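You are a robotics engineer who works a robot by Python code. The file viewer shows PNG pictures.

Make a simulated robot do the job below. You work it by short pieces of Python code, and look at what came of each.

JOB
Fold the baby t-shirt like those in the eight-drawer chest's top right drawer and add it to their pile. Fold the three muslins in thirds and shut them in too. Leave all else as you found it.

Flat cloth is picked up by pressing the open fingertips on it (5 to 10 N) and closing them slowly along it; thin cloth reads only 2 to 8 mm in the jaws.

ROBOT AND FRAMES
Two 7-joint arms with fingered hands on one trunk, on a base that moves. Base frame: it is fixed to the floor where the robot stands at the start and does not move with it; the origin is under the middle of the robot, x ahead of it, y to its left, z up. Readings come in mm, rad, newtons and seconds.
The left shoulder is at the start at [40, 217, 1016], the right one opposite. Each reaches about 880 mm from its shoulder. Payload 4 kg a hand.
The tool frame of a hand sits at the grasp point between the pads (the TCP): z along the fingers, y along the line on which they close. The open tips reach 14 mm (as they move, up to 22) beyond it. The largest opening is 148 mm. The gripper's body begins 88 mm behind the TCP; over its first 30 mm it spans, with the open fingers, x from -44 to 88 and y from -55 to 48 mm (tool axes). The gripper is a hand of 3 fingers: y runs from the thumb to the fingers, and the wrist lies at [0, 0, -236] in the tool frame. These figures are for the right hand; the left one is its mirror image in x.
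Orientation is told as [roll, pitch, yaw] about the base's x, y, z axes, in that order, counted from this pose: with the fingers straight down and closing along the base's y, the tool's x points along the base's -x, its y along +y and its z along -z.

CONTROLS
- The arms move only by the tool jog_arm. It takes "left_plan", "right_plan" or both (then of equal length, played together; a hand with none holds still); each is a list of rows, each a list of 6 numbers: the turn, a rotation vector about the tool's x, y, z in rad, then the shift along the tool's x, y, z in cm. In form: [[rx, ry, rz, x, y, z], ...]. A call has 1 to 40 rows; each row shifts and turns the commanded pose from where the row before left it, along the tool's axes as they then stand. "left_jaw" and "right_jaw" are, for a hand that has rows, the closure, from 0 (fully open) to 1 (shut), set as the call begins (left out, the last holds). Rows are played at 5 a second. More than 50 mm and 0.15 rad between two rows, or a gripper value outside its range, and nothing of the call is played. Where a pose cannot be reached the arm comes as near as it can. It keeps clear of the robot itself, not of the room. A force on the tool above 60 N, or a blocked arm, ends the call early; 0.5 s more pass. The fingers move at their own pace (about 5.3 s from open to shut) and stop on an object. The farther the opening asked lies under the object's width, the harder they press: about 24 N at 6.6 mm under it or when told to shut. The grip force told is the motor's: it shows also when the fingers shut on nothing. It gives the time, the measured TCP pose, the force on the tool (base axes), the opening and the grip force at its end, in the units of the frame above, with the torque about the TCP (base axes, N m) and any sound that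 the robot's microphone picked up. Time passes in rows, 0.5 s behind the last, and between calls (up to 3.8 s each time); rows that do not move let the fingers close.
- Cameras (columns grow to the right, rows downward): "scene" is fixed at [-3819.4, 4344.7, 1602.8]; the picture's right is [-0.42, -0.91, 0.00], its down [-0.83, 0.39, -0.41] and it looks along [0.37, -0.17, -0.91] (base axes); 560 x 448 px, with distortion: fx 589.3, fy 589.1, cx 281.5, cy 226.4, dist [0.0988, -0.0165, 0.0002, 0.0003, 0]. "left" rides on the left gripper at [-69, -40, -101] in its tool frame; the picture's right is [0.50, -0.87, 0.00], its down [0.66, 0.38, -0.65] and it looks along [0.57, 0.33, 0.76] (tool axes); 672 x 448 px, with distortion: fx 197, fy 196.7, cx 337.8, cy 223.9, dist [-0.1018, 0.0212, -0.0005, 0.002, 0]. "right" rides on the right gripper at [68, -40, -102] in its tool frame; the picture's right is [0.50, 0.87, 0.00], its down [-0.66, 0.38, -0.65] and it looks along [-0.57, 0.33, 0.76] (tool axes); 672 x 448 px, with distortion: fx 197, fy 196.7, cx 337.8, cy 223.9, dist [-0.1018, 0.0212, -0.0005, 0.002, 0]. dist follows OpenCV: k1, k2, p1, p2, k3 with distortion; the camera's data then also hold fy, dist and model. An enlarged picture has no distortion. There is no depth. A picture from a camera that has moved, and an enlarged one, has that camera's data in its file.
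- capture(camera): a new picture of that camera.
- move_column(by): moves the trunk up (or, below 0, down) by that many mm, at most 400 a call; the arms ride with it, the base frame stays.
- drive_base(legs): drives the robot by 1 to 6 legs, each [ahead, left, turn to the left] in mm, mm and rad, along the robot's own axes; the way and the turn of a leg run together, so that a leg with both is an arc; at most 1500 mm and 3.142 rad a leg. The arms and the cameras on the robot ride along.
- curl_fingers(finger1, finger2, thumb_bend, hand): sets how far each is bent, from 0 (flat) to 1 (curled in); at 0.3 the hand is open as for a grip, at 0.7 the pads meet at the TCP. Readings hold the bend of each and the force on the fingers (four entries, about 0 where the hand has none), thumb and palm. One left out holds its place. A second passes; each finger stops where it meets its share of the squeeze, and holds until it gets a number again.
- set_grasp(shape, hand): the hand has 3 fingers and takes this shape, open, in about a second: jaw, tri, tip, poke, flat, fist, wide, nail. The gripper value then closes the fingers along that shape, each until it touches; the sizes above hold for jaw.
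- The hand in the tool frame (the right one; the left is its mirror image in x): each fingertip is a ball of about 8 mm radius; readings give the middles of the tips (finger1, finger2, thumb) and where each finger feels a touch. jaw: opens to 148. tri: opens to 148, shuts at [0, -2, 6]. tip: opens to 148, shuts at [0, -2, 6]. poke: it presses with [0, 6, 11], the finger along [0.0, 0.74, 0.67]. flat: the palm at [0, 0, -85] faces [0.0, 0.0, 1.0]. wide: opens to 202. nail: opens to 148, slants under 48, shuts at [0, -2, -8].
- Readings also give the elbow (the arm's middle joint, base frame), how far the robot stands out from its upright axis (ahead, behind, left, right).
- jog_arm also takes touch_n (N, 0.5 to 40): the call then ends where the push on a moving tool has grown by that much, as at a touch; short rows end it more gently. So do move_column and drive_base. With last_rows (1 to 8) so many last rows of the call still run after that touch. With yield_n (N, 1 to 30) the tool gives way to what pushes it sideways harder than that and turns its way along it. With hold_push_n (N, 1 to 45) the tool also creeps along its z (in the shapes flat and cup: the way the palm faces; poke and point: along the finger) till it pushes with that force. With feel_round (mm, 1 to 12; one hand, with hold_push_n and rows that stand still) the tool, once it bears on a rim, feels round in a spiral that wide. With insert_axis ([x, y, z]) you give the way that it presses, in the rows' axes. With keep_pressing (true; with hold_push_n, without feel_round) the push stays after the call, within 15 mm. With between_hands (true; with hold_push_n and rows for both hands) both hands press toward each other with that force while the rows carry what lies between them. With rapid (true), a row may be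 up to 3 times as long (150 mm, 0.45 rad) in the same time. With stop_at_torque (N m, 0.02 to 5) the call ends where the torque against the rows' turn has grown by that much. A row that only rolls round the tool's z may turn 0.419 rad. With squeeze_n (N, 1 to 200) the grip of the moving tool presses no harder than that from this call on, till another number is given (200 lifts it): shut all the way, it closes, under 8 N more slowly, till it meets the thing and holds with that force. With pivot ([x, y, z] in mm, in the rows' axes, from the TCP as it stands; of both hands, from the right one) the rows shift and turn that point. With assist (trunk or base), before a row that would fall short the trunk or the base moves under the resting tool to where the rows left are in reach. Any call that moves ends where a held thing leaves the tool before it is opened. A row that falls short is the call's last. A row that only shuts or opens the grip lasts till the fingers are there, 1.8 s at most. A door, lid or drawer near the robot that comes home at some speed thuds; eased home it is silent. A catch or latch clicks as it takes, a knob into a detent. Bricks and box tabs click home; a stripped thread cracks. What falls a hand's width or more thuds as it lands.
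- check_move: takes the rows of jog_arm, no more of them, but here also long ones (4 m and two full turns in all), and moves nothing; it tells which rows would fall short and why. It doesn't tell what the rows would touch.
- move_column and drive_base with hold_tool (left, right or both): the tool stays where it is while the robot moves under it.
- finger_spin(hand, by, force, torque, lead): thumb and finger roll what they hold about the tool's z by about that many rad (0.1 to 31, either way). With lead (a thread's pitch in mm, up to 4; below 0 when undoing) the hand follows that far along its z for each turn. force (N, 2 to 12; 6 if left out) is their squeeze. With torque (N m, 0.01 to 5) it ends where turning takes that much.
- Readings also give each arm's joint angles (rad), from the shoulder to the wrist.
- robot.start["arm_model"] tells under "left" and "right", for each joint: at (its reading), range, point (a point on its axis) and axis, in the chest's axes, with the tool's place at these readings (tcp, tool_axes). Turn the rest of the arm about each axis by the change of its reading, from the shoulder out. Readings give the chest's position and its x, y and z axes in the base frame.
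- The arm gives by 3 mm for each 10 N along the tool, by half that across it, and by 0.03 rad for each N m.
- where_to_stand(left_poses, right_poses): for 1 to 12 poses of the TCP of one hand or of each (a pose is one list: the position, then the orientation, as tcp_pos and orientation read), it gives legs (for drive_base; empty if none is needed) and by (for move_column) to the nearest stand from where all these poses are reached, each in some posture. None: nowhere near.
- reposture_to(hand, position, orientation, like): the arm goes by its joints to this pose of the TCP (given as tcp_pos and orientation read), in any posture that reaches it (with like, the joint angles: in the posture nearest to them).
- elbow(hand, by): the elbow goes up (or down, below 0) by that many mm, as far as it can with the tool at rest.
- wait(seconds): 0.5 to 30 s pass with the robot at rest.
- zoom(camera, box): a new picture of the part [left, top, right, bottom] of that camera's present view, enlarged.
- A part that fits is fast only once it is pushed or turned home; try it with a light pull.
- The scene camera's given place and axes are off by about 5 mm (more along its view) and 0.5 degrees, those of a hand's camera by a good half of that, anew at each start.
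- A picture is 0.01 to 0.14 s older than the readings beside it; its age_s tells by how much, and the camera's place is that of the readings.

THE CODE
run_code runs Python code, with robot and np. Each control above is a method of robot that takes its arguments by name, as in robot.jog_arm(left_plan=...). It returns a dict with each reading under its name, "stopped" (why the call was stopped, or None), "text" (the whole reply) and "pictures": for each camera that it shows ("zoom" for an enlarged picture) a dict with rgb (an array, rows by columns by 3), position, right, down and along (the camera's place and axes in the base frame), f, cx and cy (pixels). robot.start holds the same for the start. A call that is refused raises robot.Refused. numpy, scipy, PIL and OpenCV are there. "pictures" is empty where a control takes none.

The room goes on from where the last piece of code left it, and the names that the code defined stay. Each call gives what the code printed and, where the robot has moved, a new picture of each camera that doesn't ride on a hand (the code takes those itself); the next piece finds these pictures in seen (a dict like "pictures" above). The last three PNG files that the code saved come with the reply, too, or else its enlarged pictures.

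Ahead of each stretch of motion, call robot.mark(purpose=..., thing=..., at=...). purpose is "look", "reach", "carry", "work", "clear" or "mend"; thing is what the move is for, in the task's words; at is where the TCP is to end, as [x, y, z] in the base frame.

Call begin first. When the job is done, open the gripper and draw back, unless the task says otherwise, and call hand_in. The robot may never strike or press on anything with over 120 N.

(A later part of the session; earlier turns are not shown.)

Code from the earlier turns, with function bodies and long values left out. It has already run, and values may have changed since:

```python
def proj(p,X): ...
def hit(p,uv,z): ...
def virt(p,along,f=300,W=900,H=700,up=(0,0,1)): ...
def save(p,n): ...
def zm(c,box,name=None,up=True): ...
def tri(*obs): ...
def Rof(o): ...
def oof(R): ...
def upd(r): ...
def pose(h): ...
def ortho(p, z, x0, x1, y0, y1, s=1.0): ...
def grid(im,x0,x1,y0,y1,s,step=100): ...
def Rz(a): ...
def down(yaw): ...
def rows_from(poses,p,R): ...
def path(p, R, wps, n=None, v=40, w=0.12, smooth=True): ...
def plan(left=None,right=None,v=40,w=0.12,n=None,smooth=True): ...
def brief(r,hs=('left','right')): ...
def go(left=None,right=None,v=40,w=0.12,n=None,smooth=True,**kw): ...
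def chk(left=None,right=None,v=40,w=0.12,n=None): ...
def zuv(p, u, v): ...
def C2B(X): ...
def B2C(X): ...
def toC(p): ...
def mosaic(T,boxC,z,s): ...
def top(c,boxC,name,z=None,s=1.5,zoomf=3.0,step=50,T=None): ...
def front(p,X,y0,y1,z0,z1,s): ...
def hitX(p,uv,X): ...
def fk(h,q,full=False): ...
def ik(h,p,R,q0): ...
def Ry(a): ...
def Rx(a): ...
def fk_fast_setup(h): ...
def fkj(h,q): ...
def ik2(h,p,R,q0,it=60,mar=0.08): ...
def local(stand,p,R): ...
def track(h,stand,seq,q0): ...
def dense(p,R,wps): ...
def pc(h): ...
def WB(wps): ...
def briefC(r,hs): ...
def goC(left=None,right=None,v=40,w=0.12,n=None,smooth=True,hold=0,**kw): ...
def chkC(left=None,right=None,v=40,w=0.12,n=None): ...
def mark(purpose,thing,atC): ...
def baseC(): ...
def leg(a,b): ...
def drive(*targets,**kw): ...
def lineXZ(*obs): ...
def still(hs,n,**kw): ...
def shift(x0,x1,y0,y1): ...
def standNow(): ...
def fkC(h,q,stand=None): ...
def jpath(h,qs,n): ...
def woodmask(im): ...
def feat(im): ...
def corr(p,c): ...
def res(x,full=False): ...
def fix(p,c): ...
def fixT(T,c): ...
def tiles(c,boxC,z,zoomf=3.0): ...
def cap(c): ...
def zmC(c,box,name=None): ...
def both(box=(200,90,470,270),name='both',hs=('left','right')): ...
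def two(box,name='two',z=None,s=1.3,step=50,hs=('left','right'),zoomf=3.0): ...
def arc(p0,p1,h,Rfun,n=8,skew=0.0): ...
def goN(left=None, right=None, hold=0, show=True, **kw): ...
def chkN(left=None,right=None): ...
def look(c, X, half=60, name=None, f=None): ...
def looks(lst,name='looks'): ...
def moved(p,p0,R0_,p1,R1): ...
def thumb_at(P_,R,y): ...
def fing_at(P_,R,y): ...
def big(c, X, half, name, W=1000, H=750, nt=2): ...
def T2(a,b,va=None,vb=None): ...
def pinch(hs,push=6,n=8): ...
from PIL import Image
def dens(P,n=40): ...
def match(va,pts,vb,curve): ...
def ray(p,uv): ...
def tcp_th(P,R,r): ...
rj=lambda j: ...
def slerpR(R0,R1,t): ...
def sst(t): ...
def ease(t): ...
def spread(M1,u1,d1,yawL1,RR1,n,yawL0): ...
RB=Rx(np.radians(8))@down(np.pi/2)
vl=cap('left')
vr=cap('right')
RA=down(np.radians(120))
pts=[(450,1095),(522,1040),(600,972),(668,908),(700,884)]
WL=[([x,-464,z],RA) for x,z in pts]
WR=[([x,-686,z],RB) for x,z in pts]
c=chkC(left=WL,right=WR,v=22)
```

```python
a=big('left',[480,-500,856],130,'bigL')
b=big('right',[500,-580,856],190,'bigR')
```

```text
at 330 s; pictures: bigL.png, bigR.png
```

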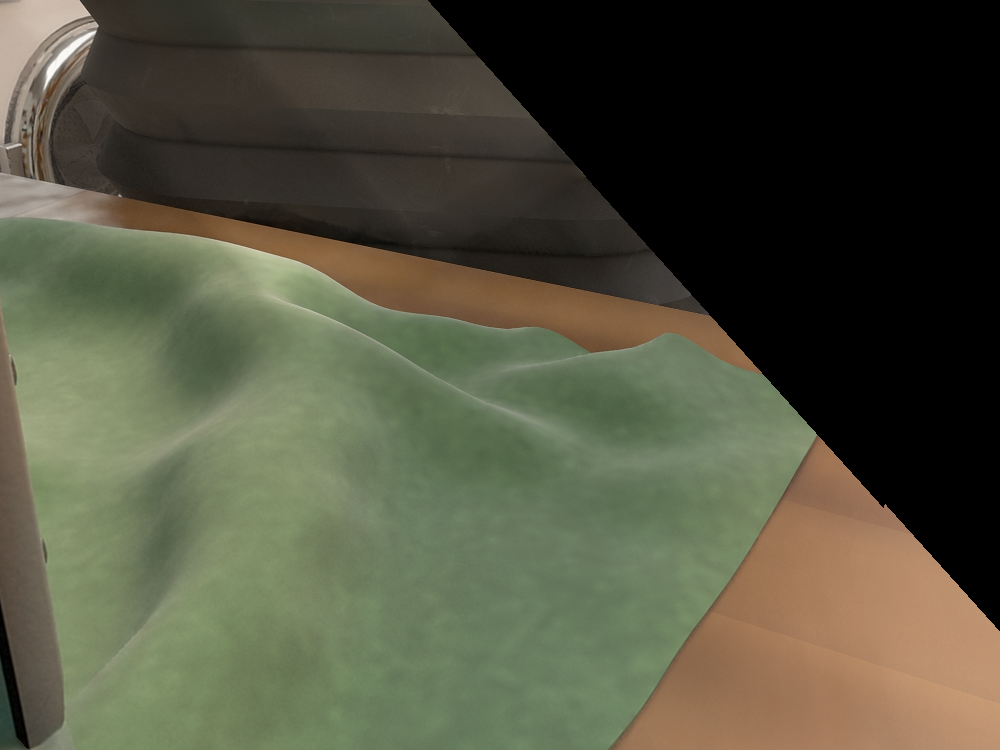

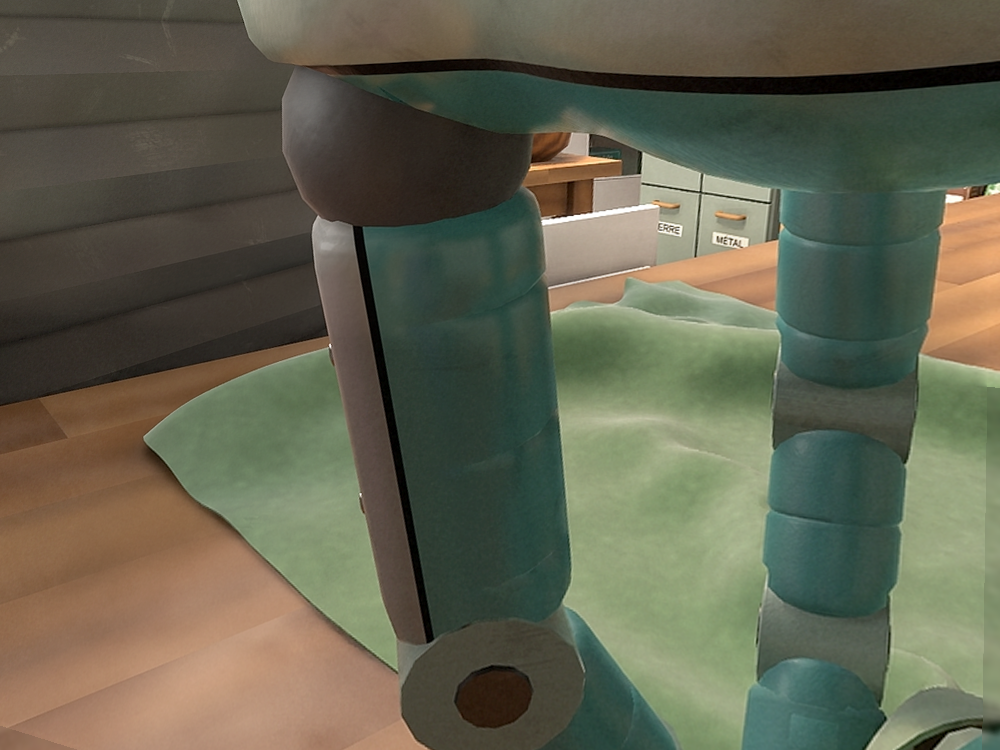

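```python
WL=[([722,-460,880],RA)];WR=[([733,-690,880],RB)]
c=chkC(left=WL,right=WR,v=10);print(c['text'][:50])
if 'every row' in c['text']:
    r=goC(left=WL,right=WR,v=10)
    _=two((420,800,-760,-390),s=1.6)
    a=big('left',[520,-520,856],150,'bigL')
```

```text
every row is in reach
every row is in reach
left fingertips at the last 
t 332.1   baseC [ 141. -699.] 0.323 cz 1148.1
  left [ 722.  -459.6  880.6] [-2.000e-03  3.000e-03  2.094e+00] F [0.3 0.4 0.2] gap 0.0 grip 24.7 ff [0.0, 0.0, 0.1, 0.1, 0.0, 0.1] q [ 1.58  0.09 -1.72  0.89 -2.01  1.75  0.45] el [ 454. -362. 1148.]
  right [ 733.1 -690.3  880.2] [ 0.007 -0.138  1.569] F [-0.7  0.8  0.4] gap 0.0 grip 24.3 ff [0.0, 0.0, 0.0, 0.1, 0.0, 0.0] q [ 1.74  0.58 -1.96  1.5  -1.73  1.37  0.78] el [ 601. -961. 1191.]
at 332 s; pictures: scene, two.png, bigL.png
```

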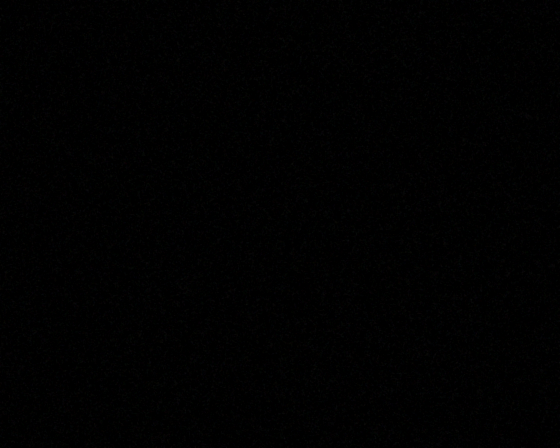

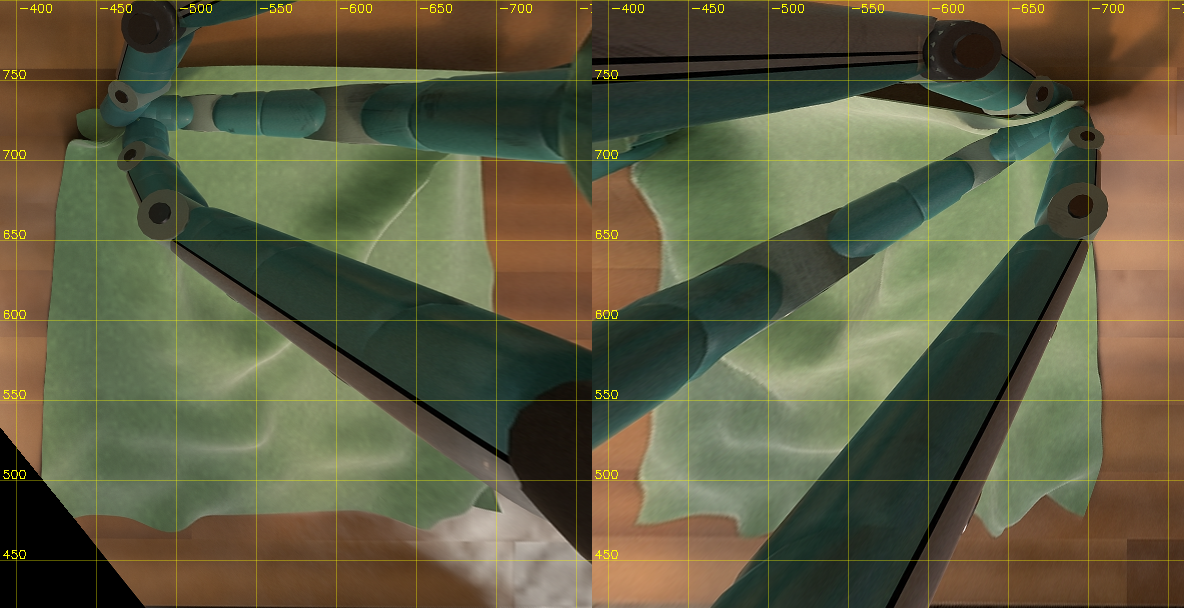

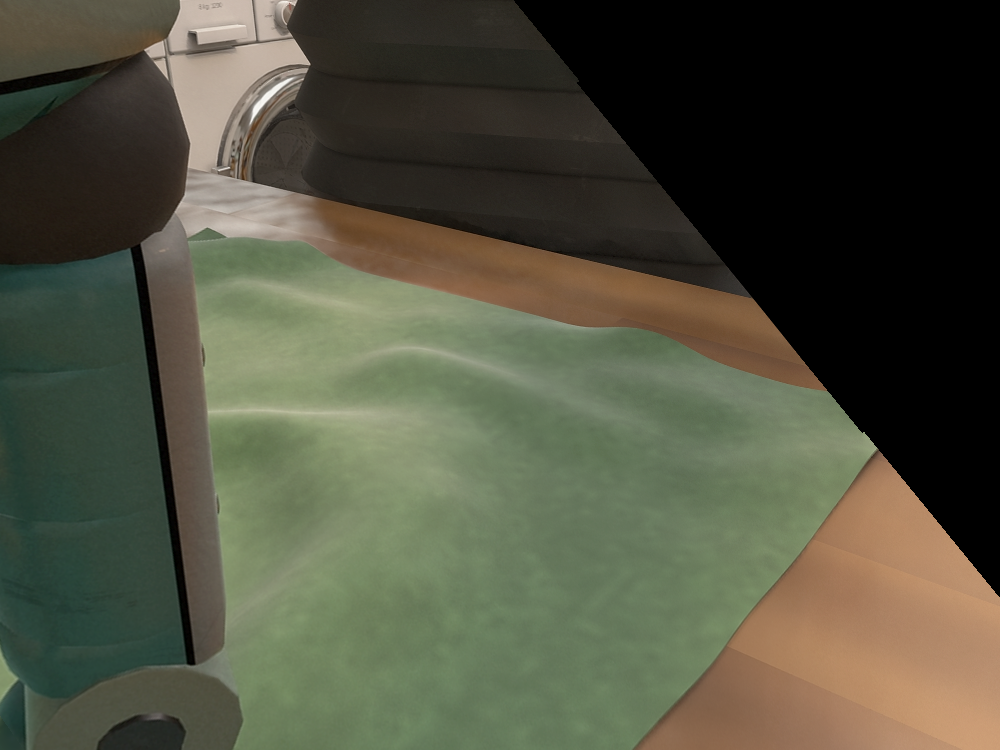

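```python
def foldarc(p0,p1,h,R0,R1,n):
    p0=np.array(p0,float);p1=np.array(p1,float);out=[]
    for i in range(1,n+1):
        t=ease(i/n);s=0.5*(1-np.cos(np.pi*t))*0.7+0.3*t
        p=p0+(p1-p0)*s;p[2]+=h*np.sin(np.pi*t)
        out.append((p,slerpR(R0,R1,t)))
    return out
RA1=Ry(-np.radians(18))@down(np.radians(110));RB1=Ry(-np.radians(30))@down(np.pi/2)
print(RB1[:,2])
L=foldarc(pc('left')[0],[611,-457,879],36,RA,RA1,12)
Rr_=foldarc(pc('right')[0],[598,-690,878],44,RB,RB1,12)
if chkN(left=L,right=Rr_):
    mark('work','green muslin',Rr_[-1][0])
    r=goN(left=L,right=Rr_)
    _=two((420,800,-760,-390),s=1.6)
    _=both()
```

```text
[ 0.5        0.        -0.8660254]
every row is in reach
t 335.6   baseC [ 141. -699.] 0.323 cz 1147.5
  left [ 610.4 -456.5  879.2] [-0.29   0.108  1.909] F [ 0.3 -0.1  0. ] gap 0.0 grip 24.1 ff [0.1, 0.1, 0.0, 0.1, 0.1, 0.0] q [ 1.55  0.52 -1.68  1.9  -2.38  1.58  1.01] el [ 375. -230. 1137.]
  right [ 597.4 -688.6  877.6] [-0.522 -0.004  1.573] F [-0.2  0.4  0.9] gap 0.0 grip 24.1 ff [0.1, 0.1, 0.0, 0.0, 0.1, 0.0] q [ 1.86  0.38 -2.18  2.35 -2.64  1.66  1.9 ] el [ 600. -891. 1232.]
at 336 s; pictures: scene, two.png, both.png
```

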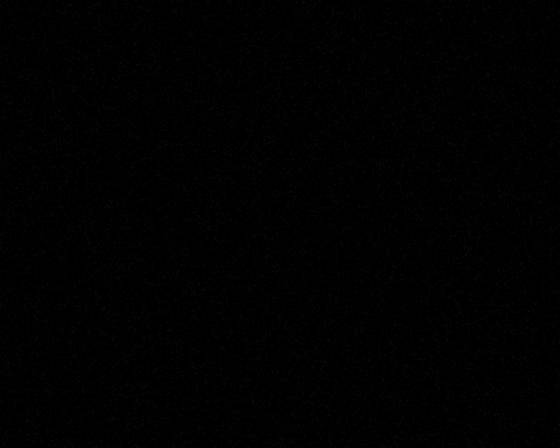

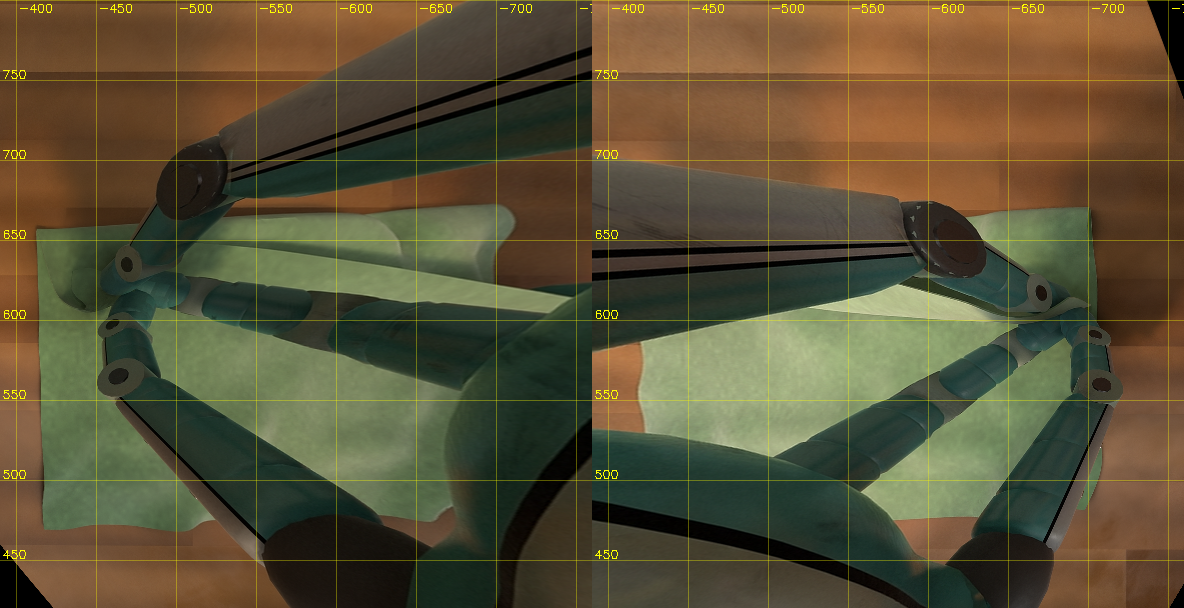

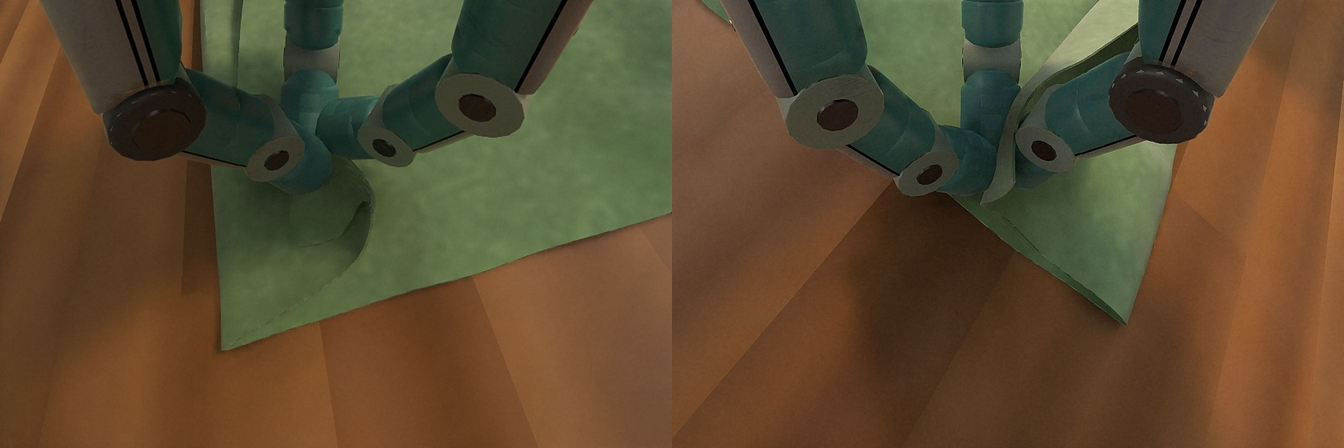

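```python
pl,Rl=pc('left');pr,Rr=pc('right')
n=10
L=[(pl+np.array([-8,3,2.])*min(1,(i+1)/8),RA1) for i in range(n)]
Rr_=[(pr+np.array([-22,0,2.])*min(1,(i+1)/8),RB1) for i in range(n)]
mark('clear','green muslin',Rr_[-1][0])
r=goN(left=L,right=Rr_,left_jaw=0.62,right_jaw=0.7)
_=two((440,720,-760,-390),s=1.6)
_=both(box=(170,60,500,280))
```

```text
t 337.8   baseC [ 141. -699.] 0.323 cz 1148.2
  left [ 603.  -453.5  881. ] [-0.297  0.103  1.899] F [-0.  -0.4 -0.2] gap 57.3 grip 0.1 ff [0.1, 0.0, 0.1, 0.1, 0.1, 0.1] q [ 1.55  0.54 -1.68  1.94 -2.39  1.58  1.01] el [ 370. -225. 1139.]
  right [ 574.9 -688.9  879.4] [-0.527  0.004  1.571] F [-0.4 -1.   0.5] gap 44.2 grip 0.2 ff [0.1, 0.1, 0.1, 0.0, 0.0, 0.1] q [ 1.87  0.32 -2.19  2.41 -2.66  1.72  1.98] el [ 600. -872. 1236.]
  >> left_mean force: [0.02, -0.04, 0.01]
  >> right_mean force: [-0.01, -1.03, 0.39]
at 338 s; pictures: scene, two.png, both.png
```

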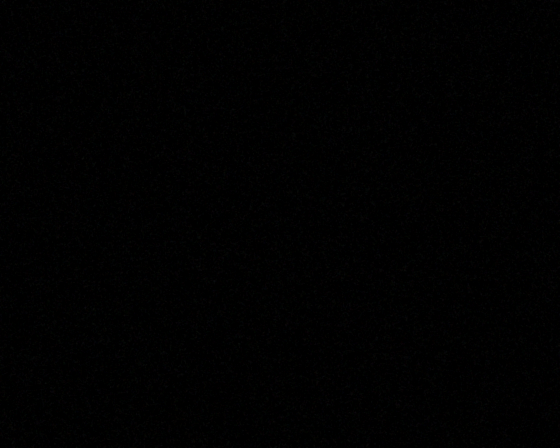

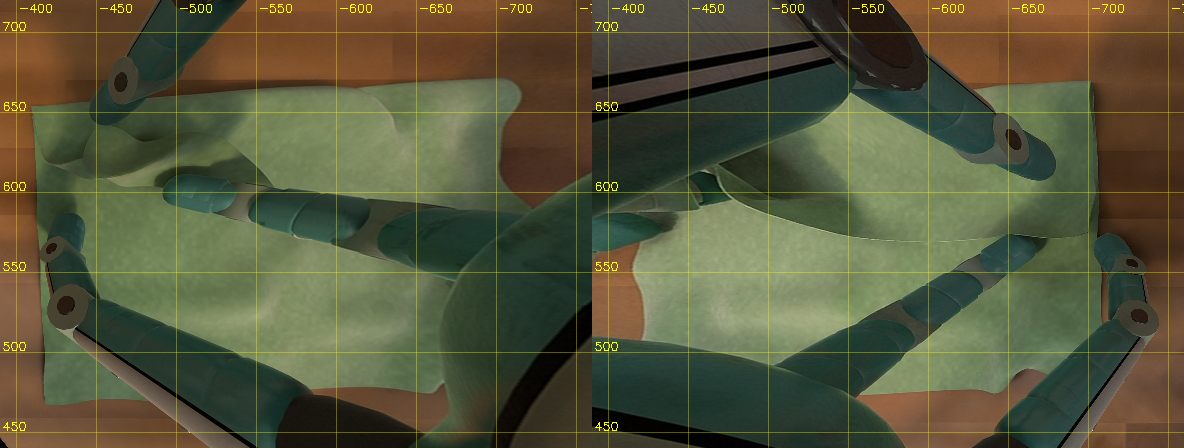

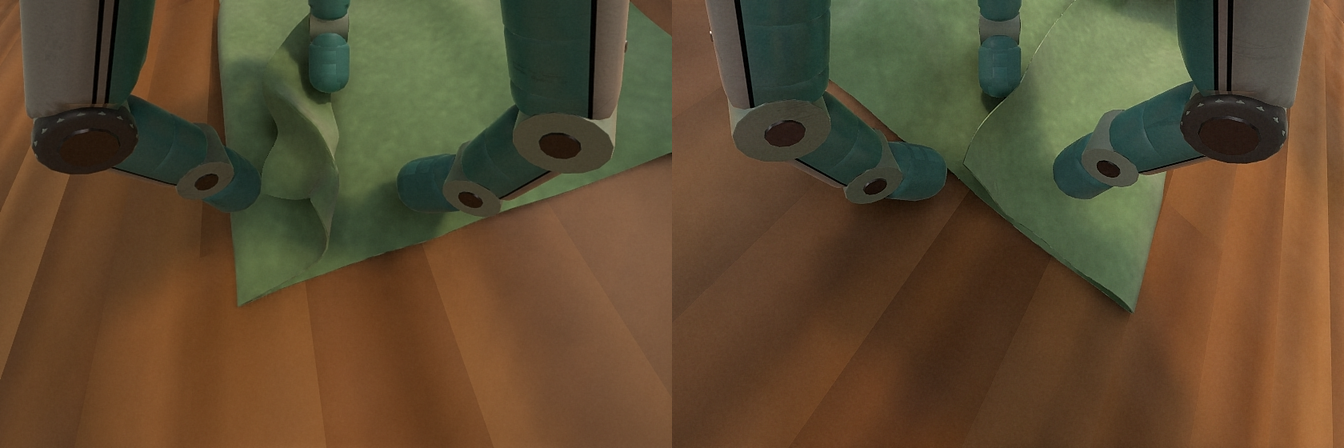

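```python
a=big('left',[615,-450,865],55,'bigL')
b=big('right',[615,-470,865],70,'bigR')
print(a['position'],b['position'])
pl,Rl=pc('left')
for t in [(0,-35.5,6),(30.8,17.8,6),(-30.8,17.8,6)]: print(np.round(pl+Rl@np.array(t)))
```

```text
[ 585.90338534 -373.43166391  982.40869977] [ 558.41324178 -757.70055224  985.32500741]
[ 637. -442.  886.]
[ 599. -488.  873.]
[ 579. -430.  867.]
at 338 s; pictures: bigL.png, bigR.png
```

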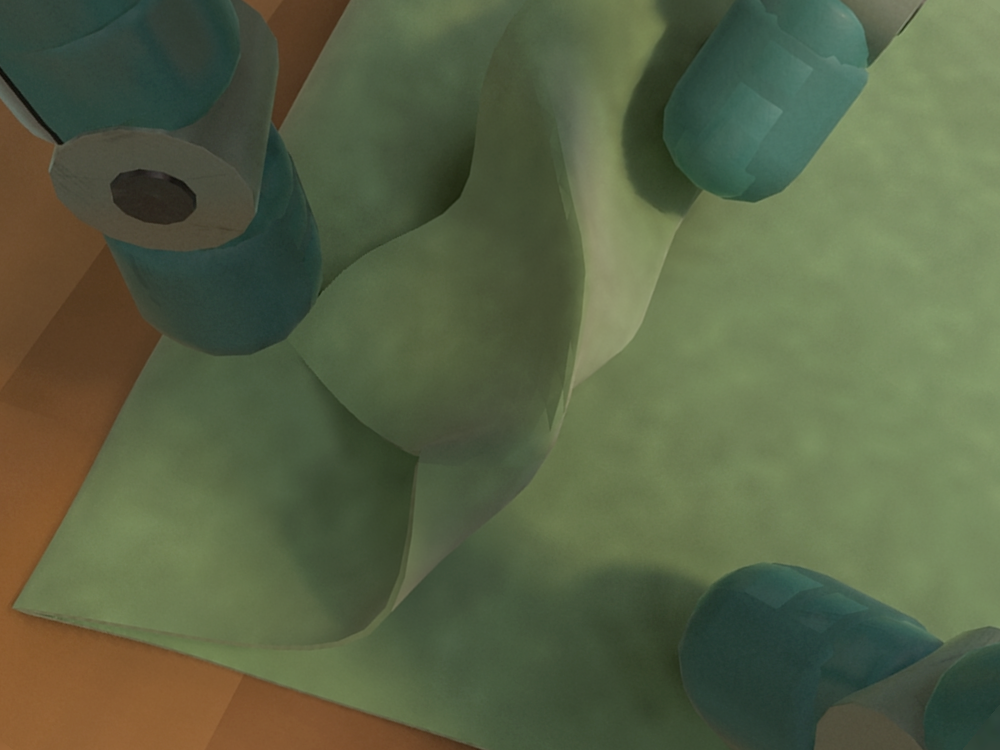

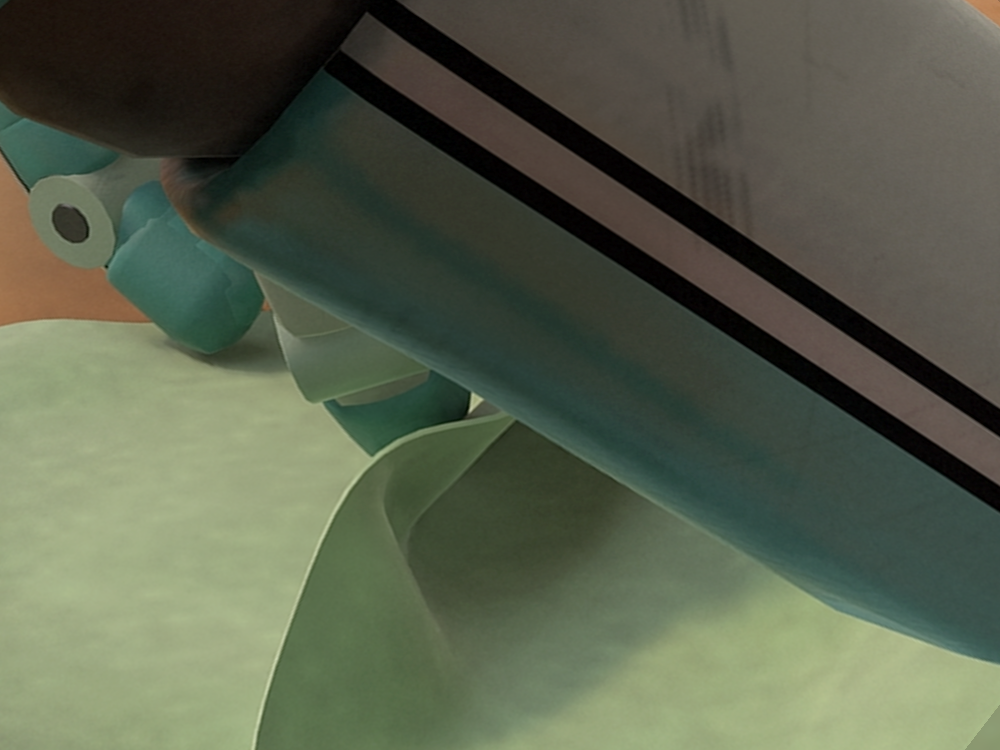

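```python
Rs=Ry(np.radians(5))@down(np.radians(100));R90=down(np.pi/2)
r_=rj(0.6)
pl,Rl=pc('left');pr,Rr=pc('right')
th=[((643,-441,882),slerpR(RA1,Rs,0.3)),((647,-440,877),slerpR(RA1,Rs,0.65)),((647,-440,871),Rs),((641,-440,868),Rs),((629,-440,868),Rs),((615,-439,868),Rs),((600,-438,868),Rs),((585,-436,868),Rs),((570,-435,869),Rs),((554,-437,874),slerpR(Rs,R90,0.3)),((537,-440,880),slerpR(Rs,R90,0.6)),((522,-442,882),slerpR(Rs,R90,0.85)),((513,-443,881),R90)]
L=[(tcp_th(P,R,r_),R) for P,R in th]
n=len(L);p1=tcp_th((522,-679,881),R90,r_)
Rr_=[]
for i in range(1,n+1):
    t=ease(i/n);p=pr+(p1-pr)*t;p[2]+=14*np.sin(np.pi*min(1,i/n))**0.7
    Rr_.append((p,slerpR(RB1,R90,t)))
if chkN(left=L,right=Rr_):
    mark('reach','green muslin',p1)
    r=goN(left=L,right=Rr_,left_jaw=0.6,right_jaw=0.6)
    _=two((420,700,-760,-390),s=1.6)
    _=both(box=(170,60,500,280))
```

```text
every row is in reach
Traceback (most recent call last):
  File "code118", line 13, in <module>
    r=goN(left=L,right=Rr_,left_jaw=0.6,right_jaw=0.6)
  File "code35", line 13, in goN
    r=upd(robot.jog_arm(**pl,**kw))
          ~~~~~~~~~~~~~^^^^^^^^^^^
Refused: row 2 steps farther than a row can; nothing moved
at 338 s; pictures: scene
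```

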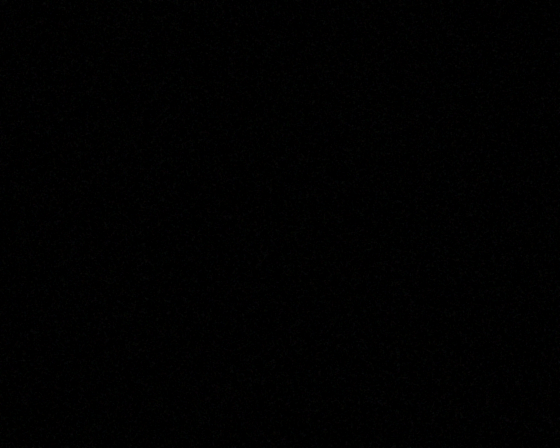

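```python
th=[((641,-441,883),slerpR(RA1,Rs,0.22)),((645,-440,880),slerpR(RA1,Rs,0.5)),((648,-440,876),slerpR(RA1,Rs,0.77)),((647,-440,871),Rs)]+th[3:]
L=[(tcp_th(P,R,r_),R) for P,R in th]
n=len(L);Rr_=[]
for i in range(1,n+1):
    t=ease(i/n);p=pr+(p1-pr)*t;p[2]+=14*np.sin(np.pi*min(1,i/n)+0)**0.7 if i<n else 0
    Rr_.append((p,slerpR(RB1,R90,t)))
if chkN(left=L,right=Rr_):
    r=goN(left=L,right=Rr_,left_jaw=0.6,right_jaw=0.6)
    _=two((420,700,-760,-390),s=1.6)
    _=both(box=(170,60,500,280))
```

```text
every row is in reach
t 341.9   baseC [ 141. -699.] 0.323 cz 1147.9
  left [ 475.9 -443.4  886.7] [-0.002  0.005  1.574] F [0.4 0.5 0.3] gap 59.8 grip 0.1 ff [0.0, 0.1, 0.1, 0.0, 0.0, 0.0] q [ 1.64  0.64 -1.74  2.15 -2.12  1.71  0.68] el [ 342. -200. 1165.]
  right [ 486.  -679.5  886.9] [-0.004 -0.003  1.573] F [-0.8  0.2  0.7] gap 59.2 grip 0.1 ff [0.1, 0.0, 0.0, 0.0, 0.1, 0.1] q [ 1.78  0.46 -1.91  2.34 -2.05  1.5   1.73] el [ 604. -918. 1209.]
at 342 s; pictures: scene, two.png, both.png
```

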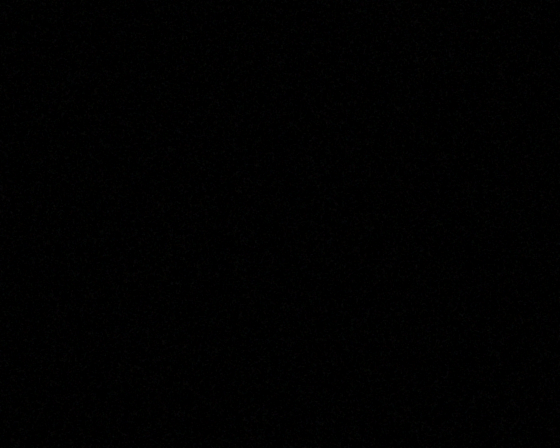

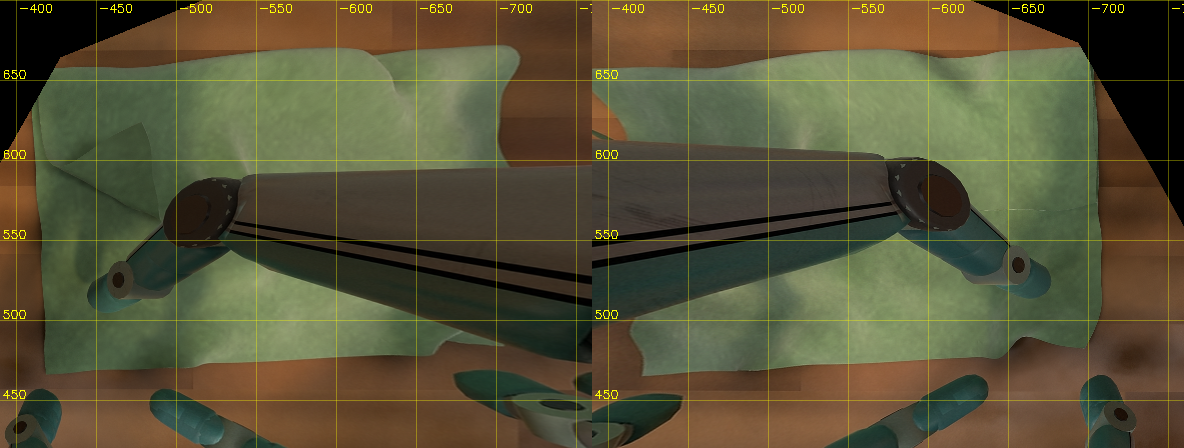

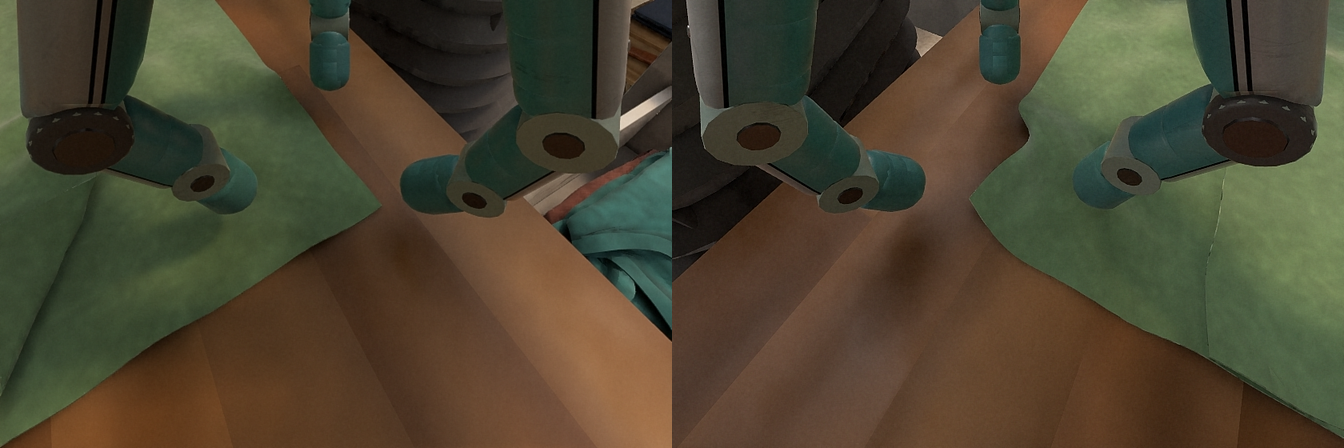

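```python
a=big('left',[595,-455,860],55,'bigL')
b=big('right',[595,-460,860],70,'bigR')
```

```text
at 342 s; pictures: bigL.png, bigR.png
```

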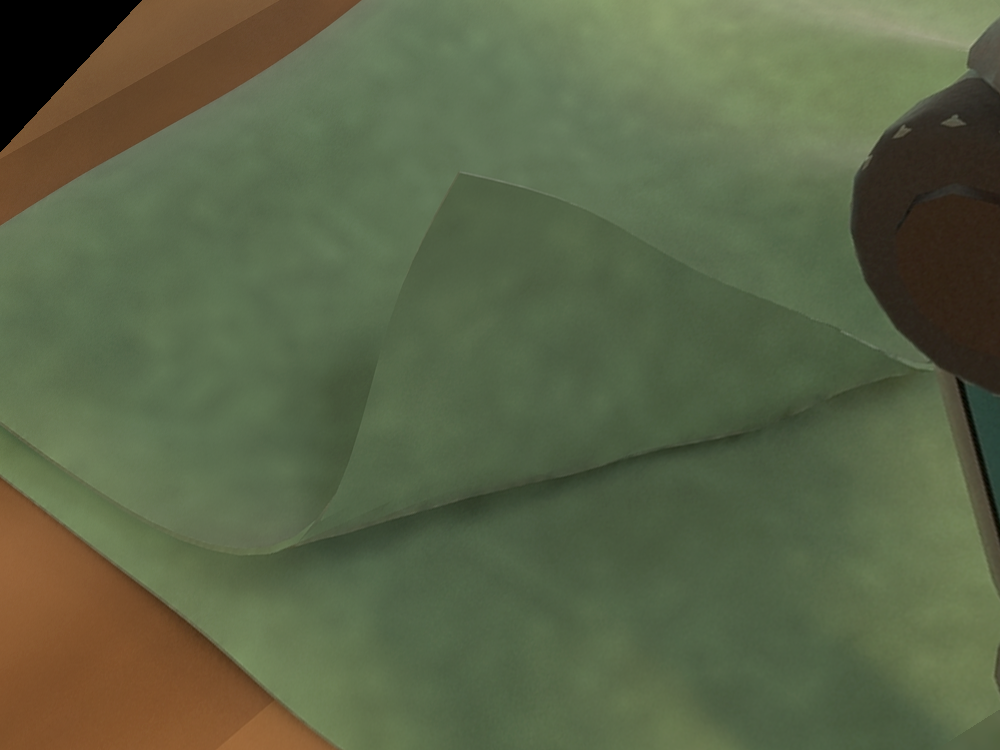

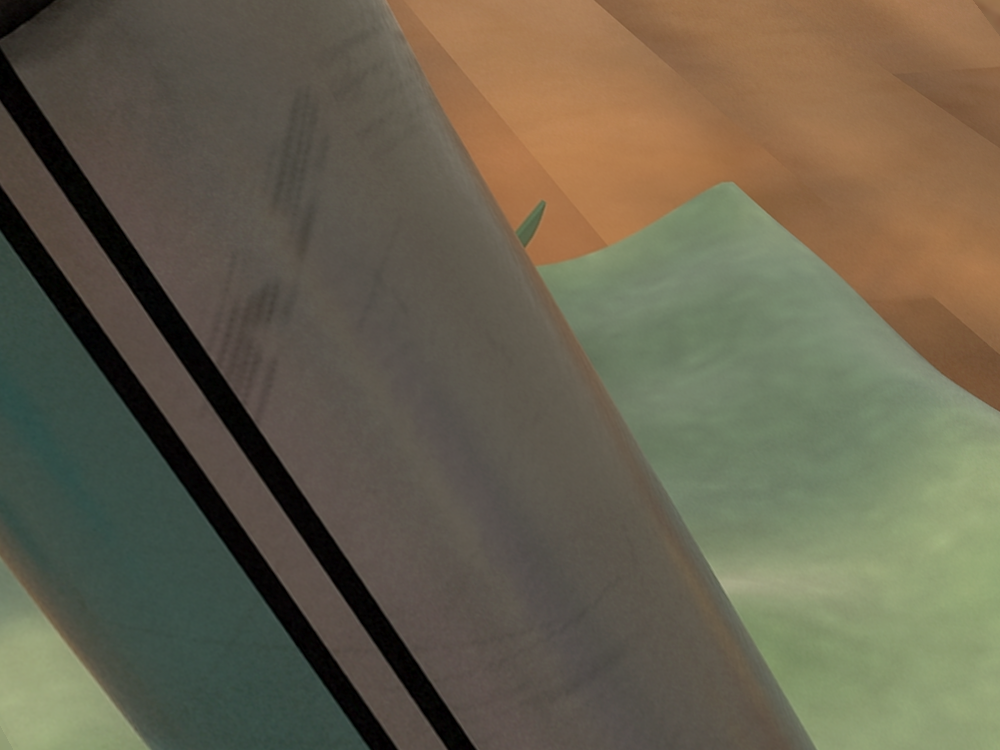

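```python
print(tri((a,(461,173)),(b,(543,201))))
for u in [(300,545),(600,465),(925,370)]: print(np.round(hit(a,u,861)))
```

```text
(array([ 601.93206338, -456.61362348,  883.99652275]), [0.019227160724640972, 0.019227160724719364])
[ 593. -424.  861.]
[ 578. -452.  861.]
[ 561. -487.  861.]
at 342 s; pictures: none, as the robot has not moved
```

```python
Rs=Ry(np.radians(4))@down(np.radians(82))
th=[((560,-455,905),R90),((612,-464,904),Rs),((631,-470,886),Rs),((624,-468,872),Rs),((592,-454,869),Rs),((556,-437,867),Rs),((534,-437,873),R90),((510,-443,879),R90)]
WL=[(tcp_th(P,R,r_),R) for P,R in th]
mark('mend','green muslin',WL[-1][0])
r=goC(left=WL,v=17)
_=two((420,700,-760,-390),s=1.6)
a=big('left',[580,-450,860],65,'bigL')
```

```text
t 346.0   baseC [ 141. -699.] 0.323 cz 1147.9
  left [ 473.3 -442.5  885.1] [-0.002 -0.005  1.573] F [0.4 0.2 0.2] gap 59.8 grip 0.0 ff [0.0, 0.0, 0.1, 0.0, 0.0, 0.0] q [ 1.64  0.64 -1.75  2.17 -2.13  1.71  0.68] el [ 342. -200. 1165.]
at 346 s; pictures: scene, two.png, bigL.png
```

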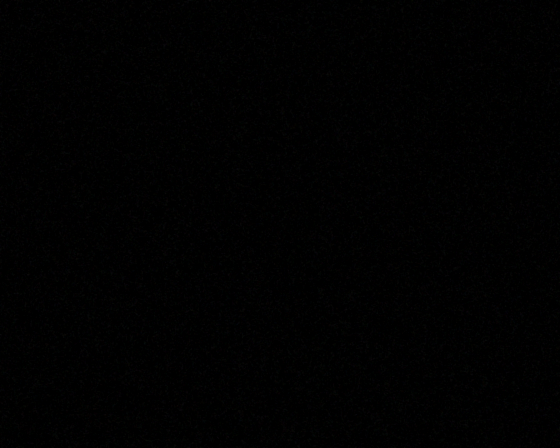

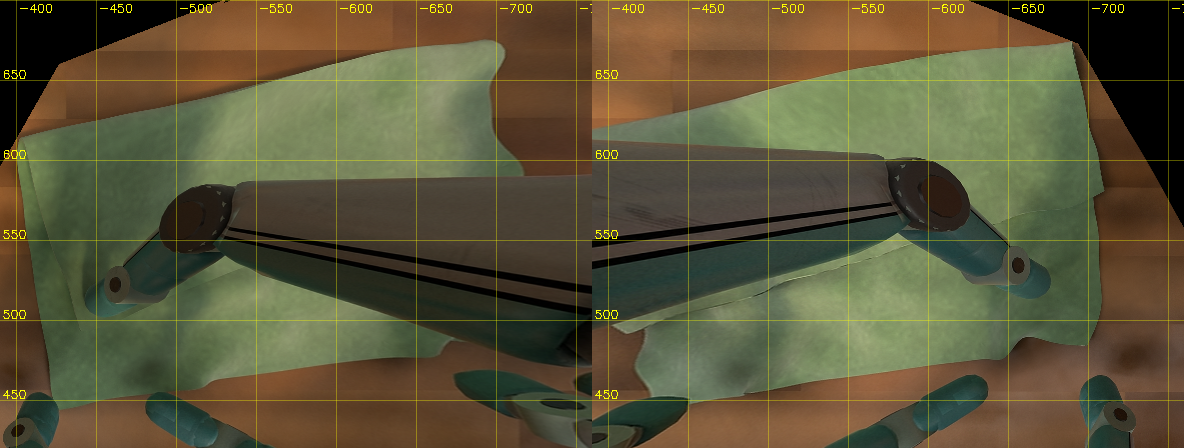

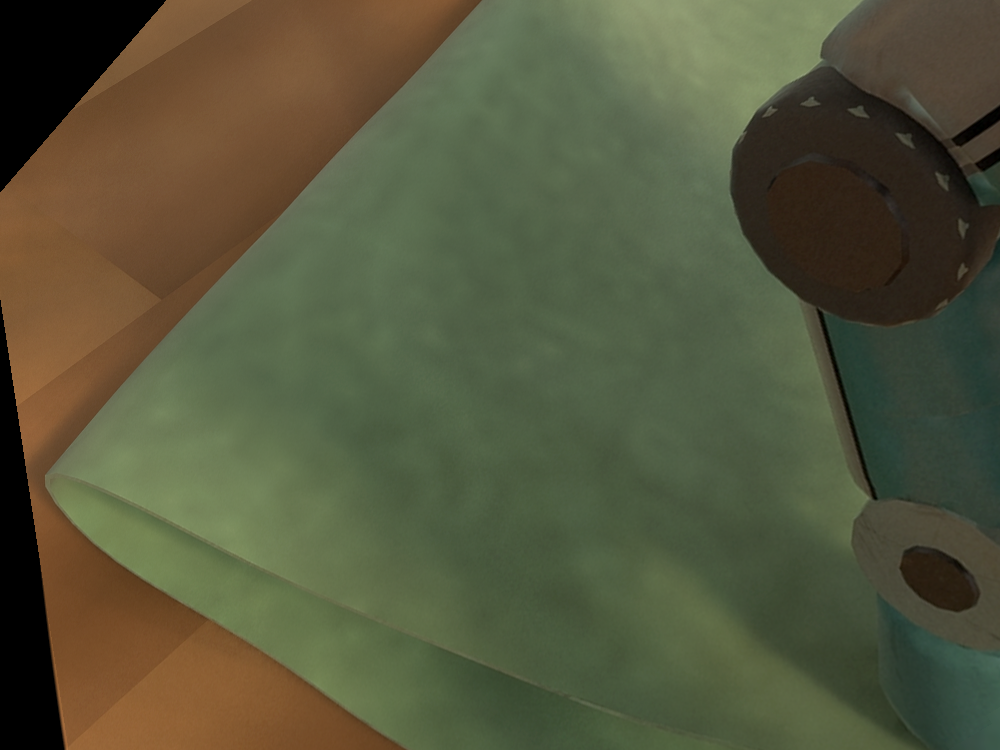

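```python
WL=[(tcp_th((463,-441,868),R90,r_),R90)]
WR=[([520,-600,905],R90),([565,-490,900],R90),([574,-446,880],R90)]
c=chkC(left=WL,right=WR+[([616,-432,872],R90)],v=25);print(c['text'][:60])
if 'every row' in c['text']:
    mark('mend','green muslin',WR[-1][0])
    r=goC(left=WL,right=WR,v=24,right_jaw=0.93)
    r=still(('left',),3,hold_push_n=5,keep_pressing=True)
    _=two((420,700,-760,-370),s=1.6)
    _=both(box=(170,60,500,280))
```

```text
every row is in reach
every row is in reach
left fingertips at the last pose, as n
t 349.6   baseC [ 141. -699.] 0.323 cz 1147.9
  left [ 425.3 -441.7  873.8] [-0.002 -0.005  1.573] F [ 0.2  0.5 -0.1] gap 59.8 grip 0.0 ff [0.0, 0.0, 0.0, 0.0, 0.0, 0.0] q [ 1.61  0.7  -1.77  2.34 -2.2   1.72  0.8 ] el [ 326. -187. 1155.]
  right [ 574.1 -445.5  879.1] [0.003 0.005 1.573] F [-0.6 -0.3  0.2] gap 9.9 grip 0.1 ff [0.0, 0.1, 0.0, 0.0, 0.0, 0.1] q [ 1.7  -0.1  -1.87  1.29 -1.82  1.56  1.2 ] el [ 565. -719. 1184.]
t 350.4   baseC [ 141. -699.] 0.323 cz 1147.9
  left [ 426.  -442.1  870.4] [-0.002 -0.005  1.573] F [1.  0.9 2.6] gap 60.2 grip 0.1 ff [0.0, 0.1, 0.1, 0.0, 0.1, 0.0] q [ 1.6   0.69 -1.77  2.34 -2.21  1.72  0.81] el [ 327. -187. 1152.]
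  >> left_mean force: [0.2, 0.68, 0.33]
  >> left_still pressing with: 5
  >> right_mean force: [-0.6, -0.54, 0.19]
at 350 s; pictures: scene, two.png, both.png
```

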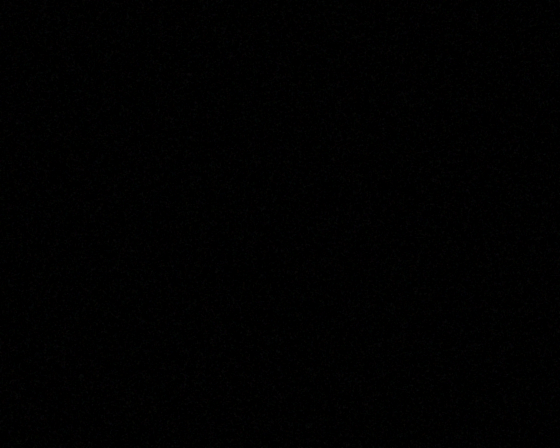

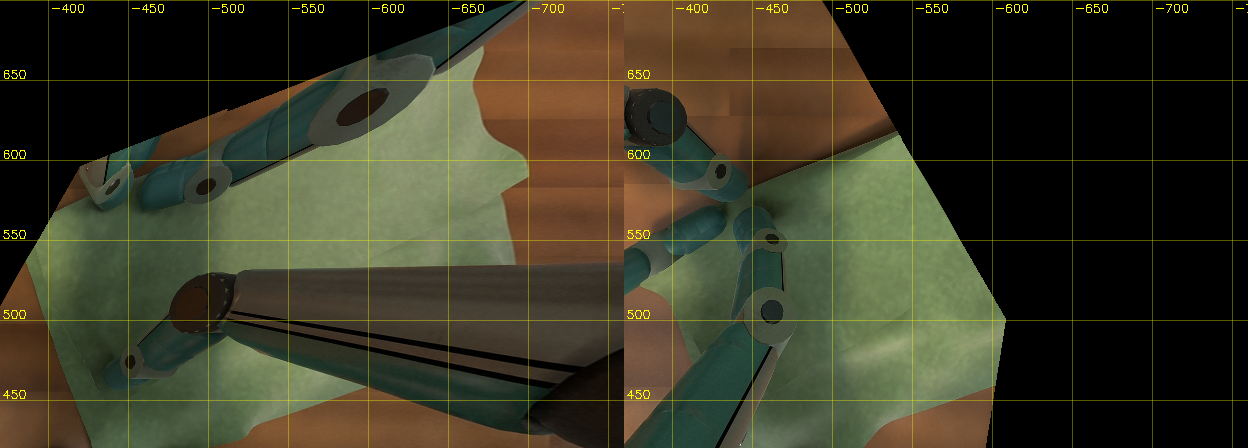

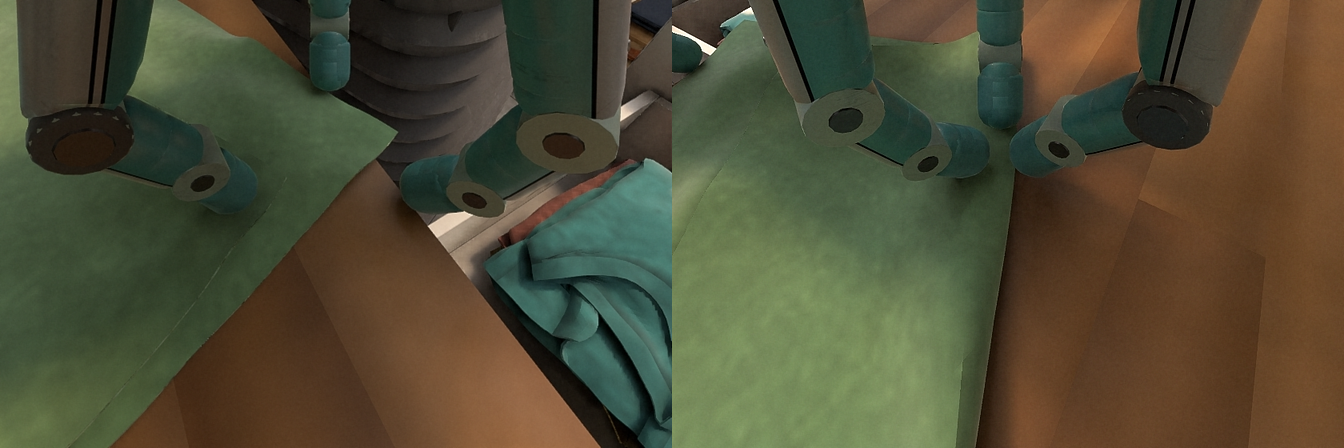

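```python
_=two((380,640,-560,-340),s=2.6,z=857)
```

```text
at 350 s; pictures: two.png
```

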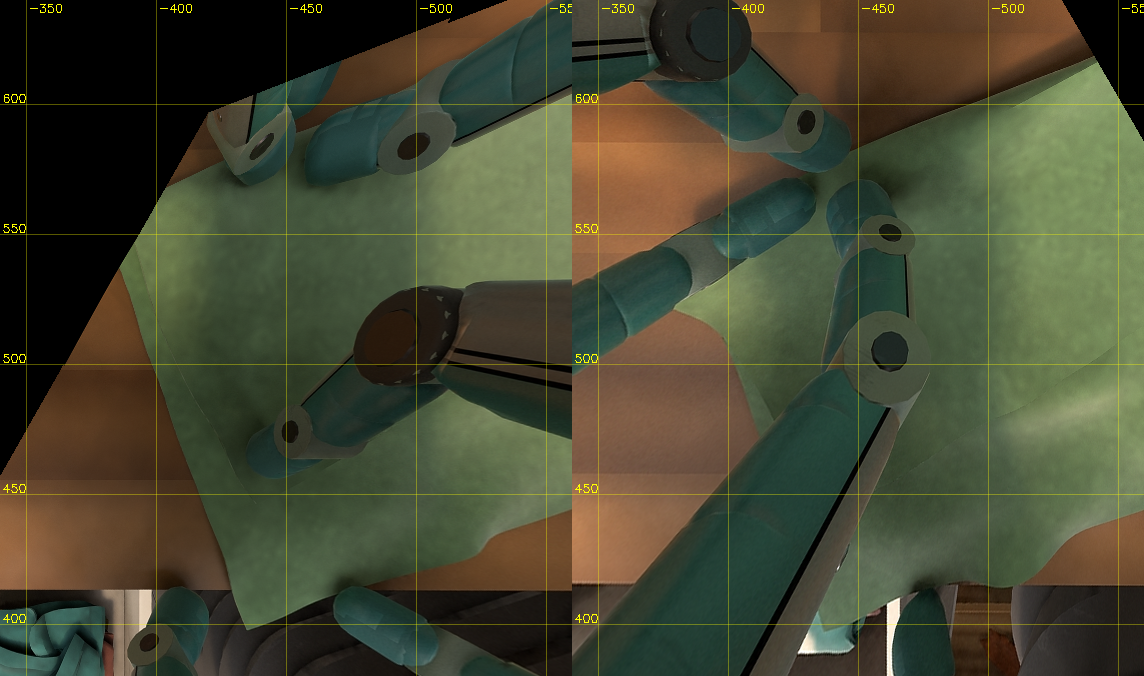

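```python
th=[(463,-442,874),(463,-442,886),(460,-444,896),(448,-451,899),(435,-458,894),(431,-461,882),(431,-461,872),(431,-461,867)]
L=[(tcp_th(P,R90,r_),R90) for P in th]
Rr_=[(np.array(P,float),R90) for P in [(574,-446,886),(572,-446,894),(562,-447,899),(548,-448,900),(536,-449,897),(530,-450,890),(529,-450,882),(529,-450,877)]]
if chkN(left=L,right=Rr_):
    r=goN(left=L,right=Rr_)
    r=still(('left',),4,hold_push_n=5,keep_pressing=True)
    _=two((380,640,-560,-340),s=2.6,z=857)
```

```text
every row is in reach
t 352.6   baseC [ 141. -699.] 0.323 cz 1147.9
  left [ 393.5 -460.4  871.9] [0.004 0.003 1.564] F [ 0.3 -0.1 -0.2] gap 60.2 grip 0.1 ff [0.1, 0.0, 0.1, 0.1, 0.1, 0.1] q [ 1.58  0.67 -1.75  2.46 -2.24  1.75  0.92] el [ 333. -192. 1146.]
  right [ 528.5 -449.8  877.3] [-0.002  0.     1.564] F [-0.1  0.2  1. ] gap 9.9 grip 0.1 ff [0.0, 0.0, 0.1, 0.0, 0.0, 0.0] q [ 1.7  -0.09 -1.85  1.46 -1.86  1.54  1.39] el [ 565. -720. 1187.]
t 353.6   baseC [ 141. -699.] 0.323 cz 1147.9
  left [ 394.5 -460.6  869.3] [-0.005  0.004  1.564] F [0. 2. 6.] gap 59.8 grip 0.0 ff [0.0, 0.1, 0.0, 0.1, 0.0, 0.0] q [ 1.57  0.67 -1.76  2.46 -2.26  1.74  0.93] el [ 333. -192. 1144.]
  >> left_mean force: [0.01, 0.83, 2.52]
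  >> left_still pressing with: 5
  >> right_mean force: [-0.2, 0.2, 0.98]
at 354 s; pictures: scene, two.png
```

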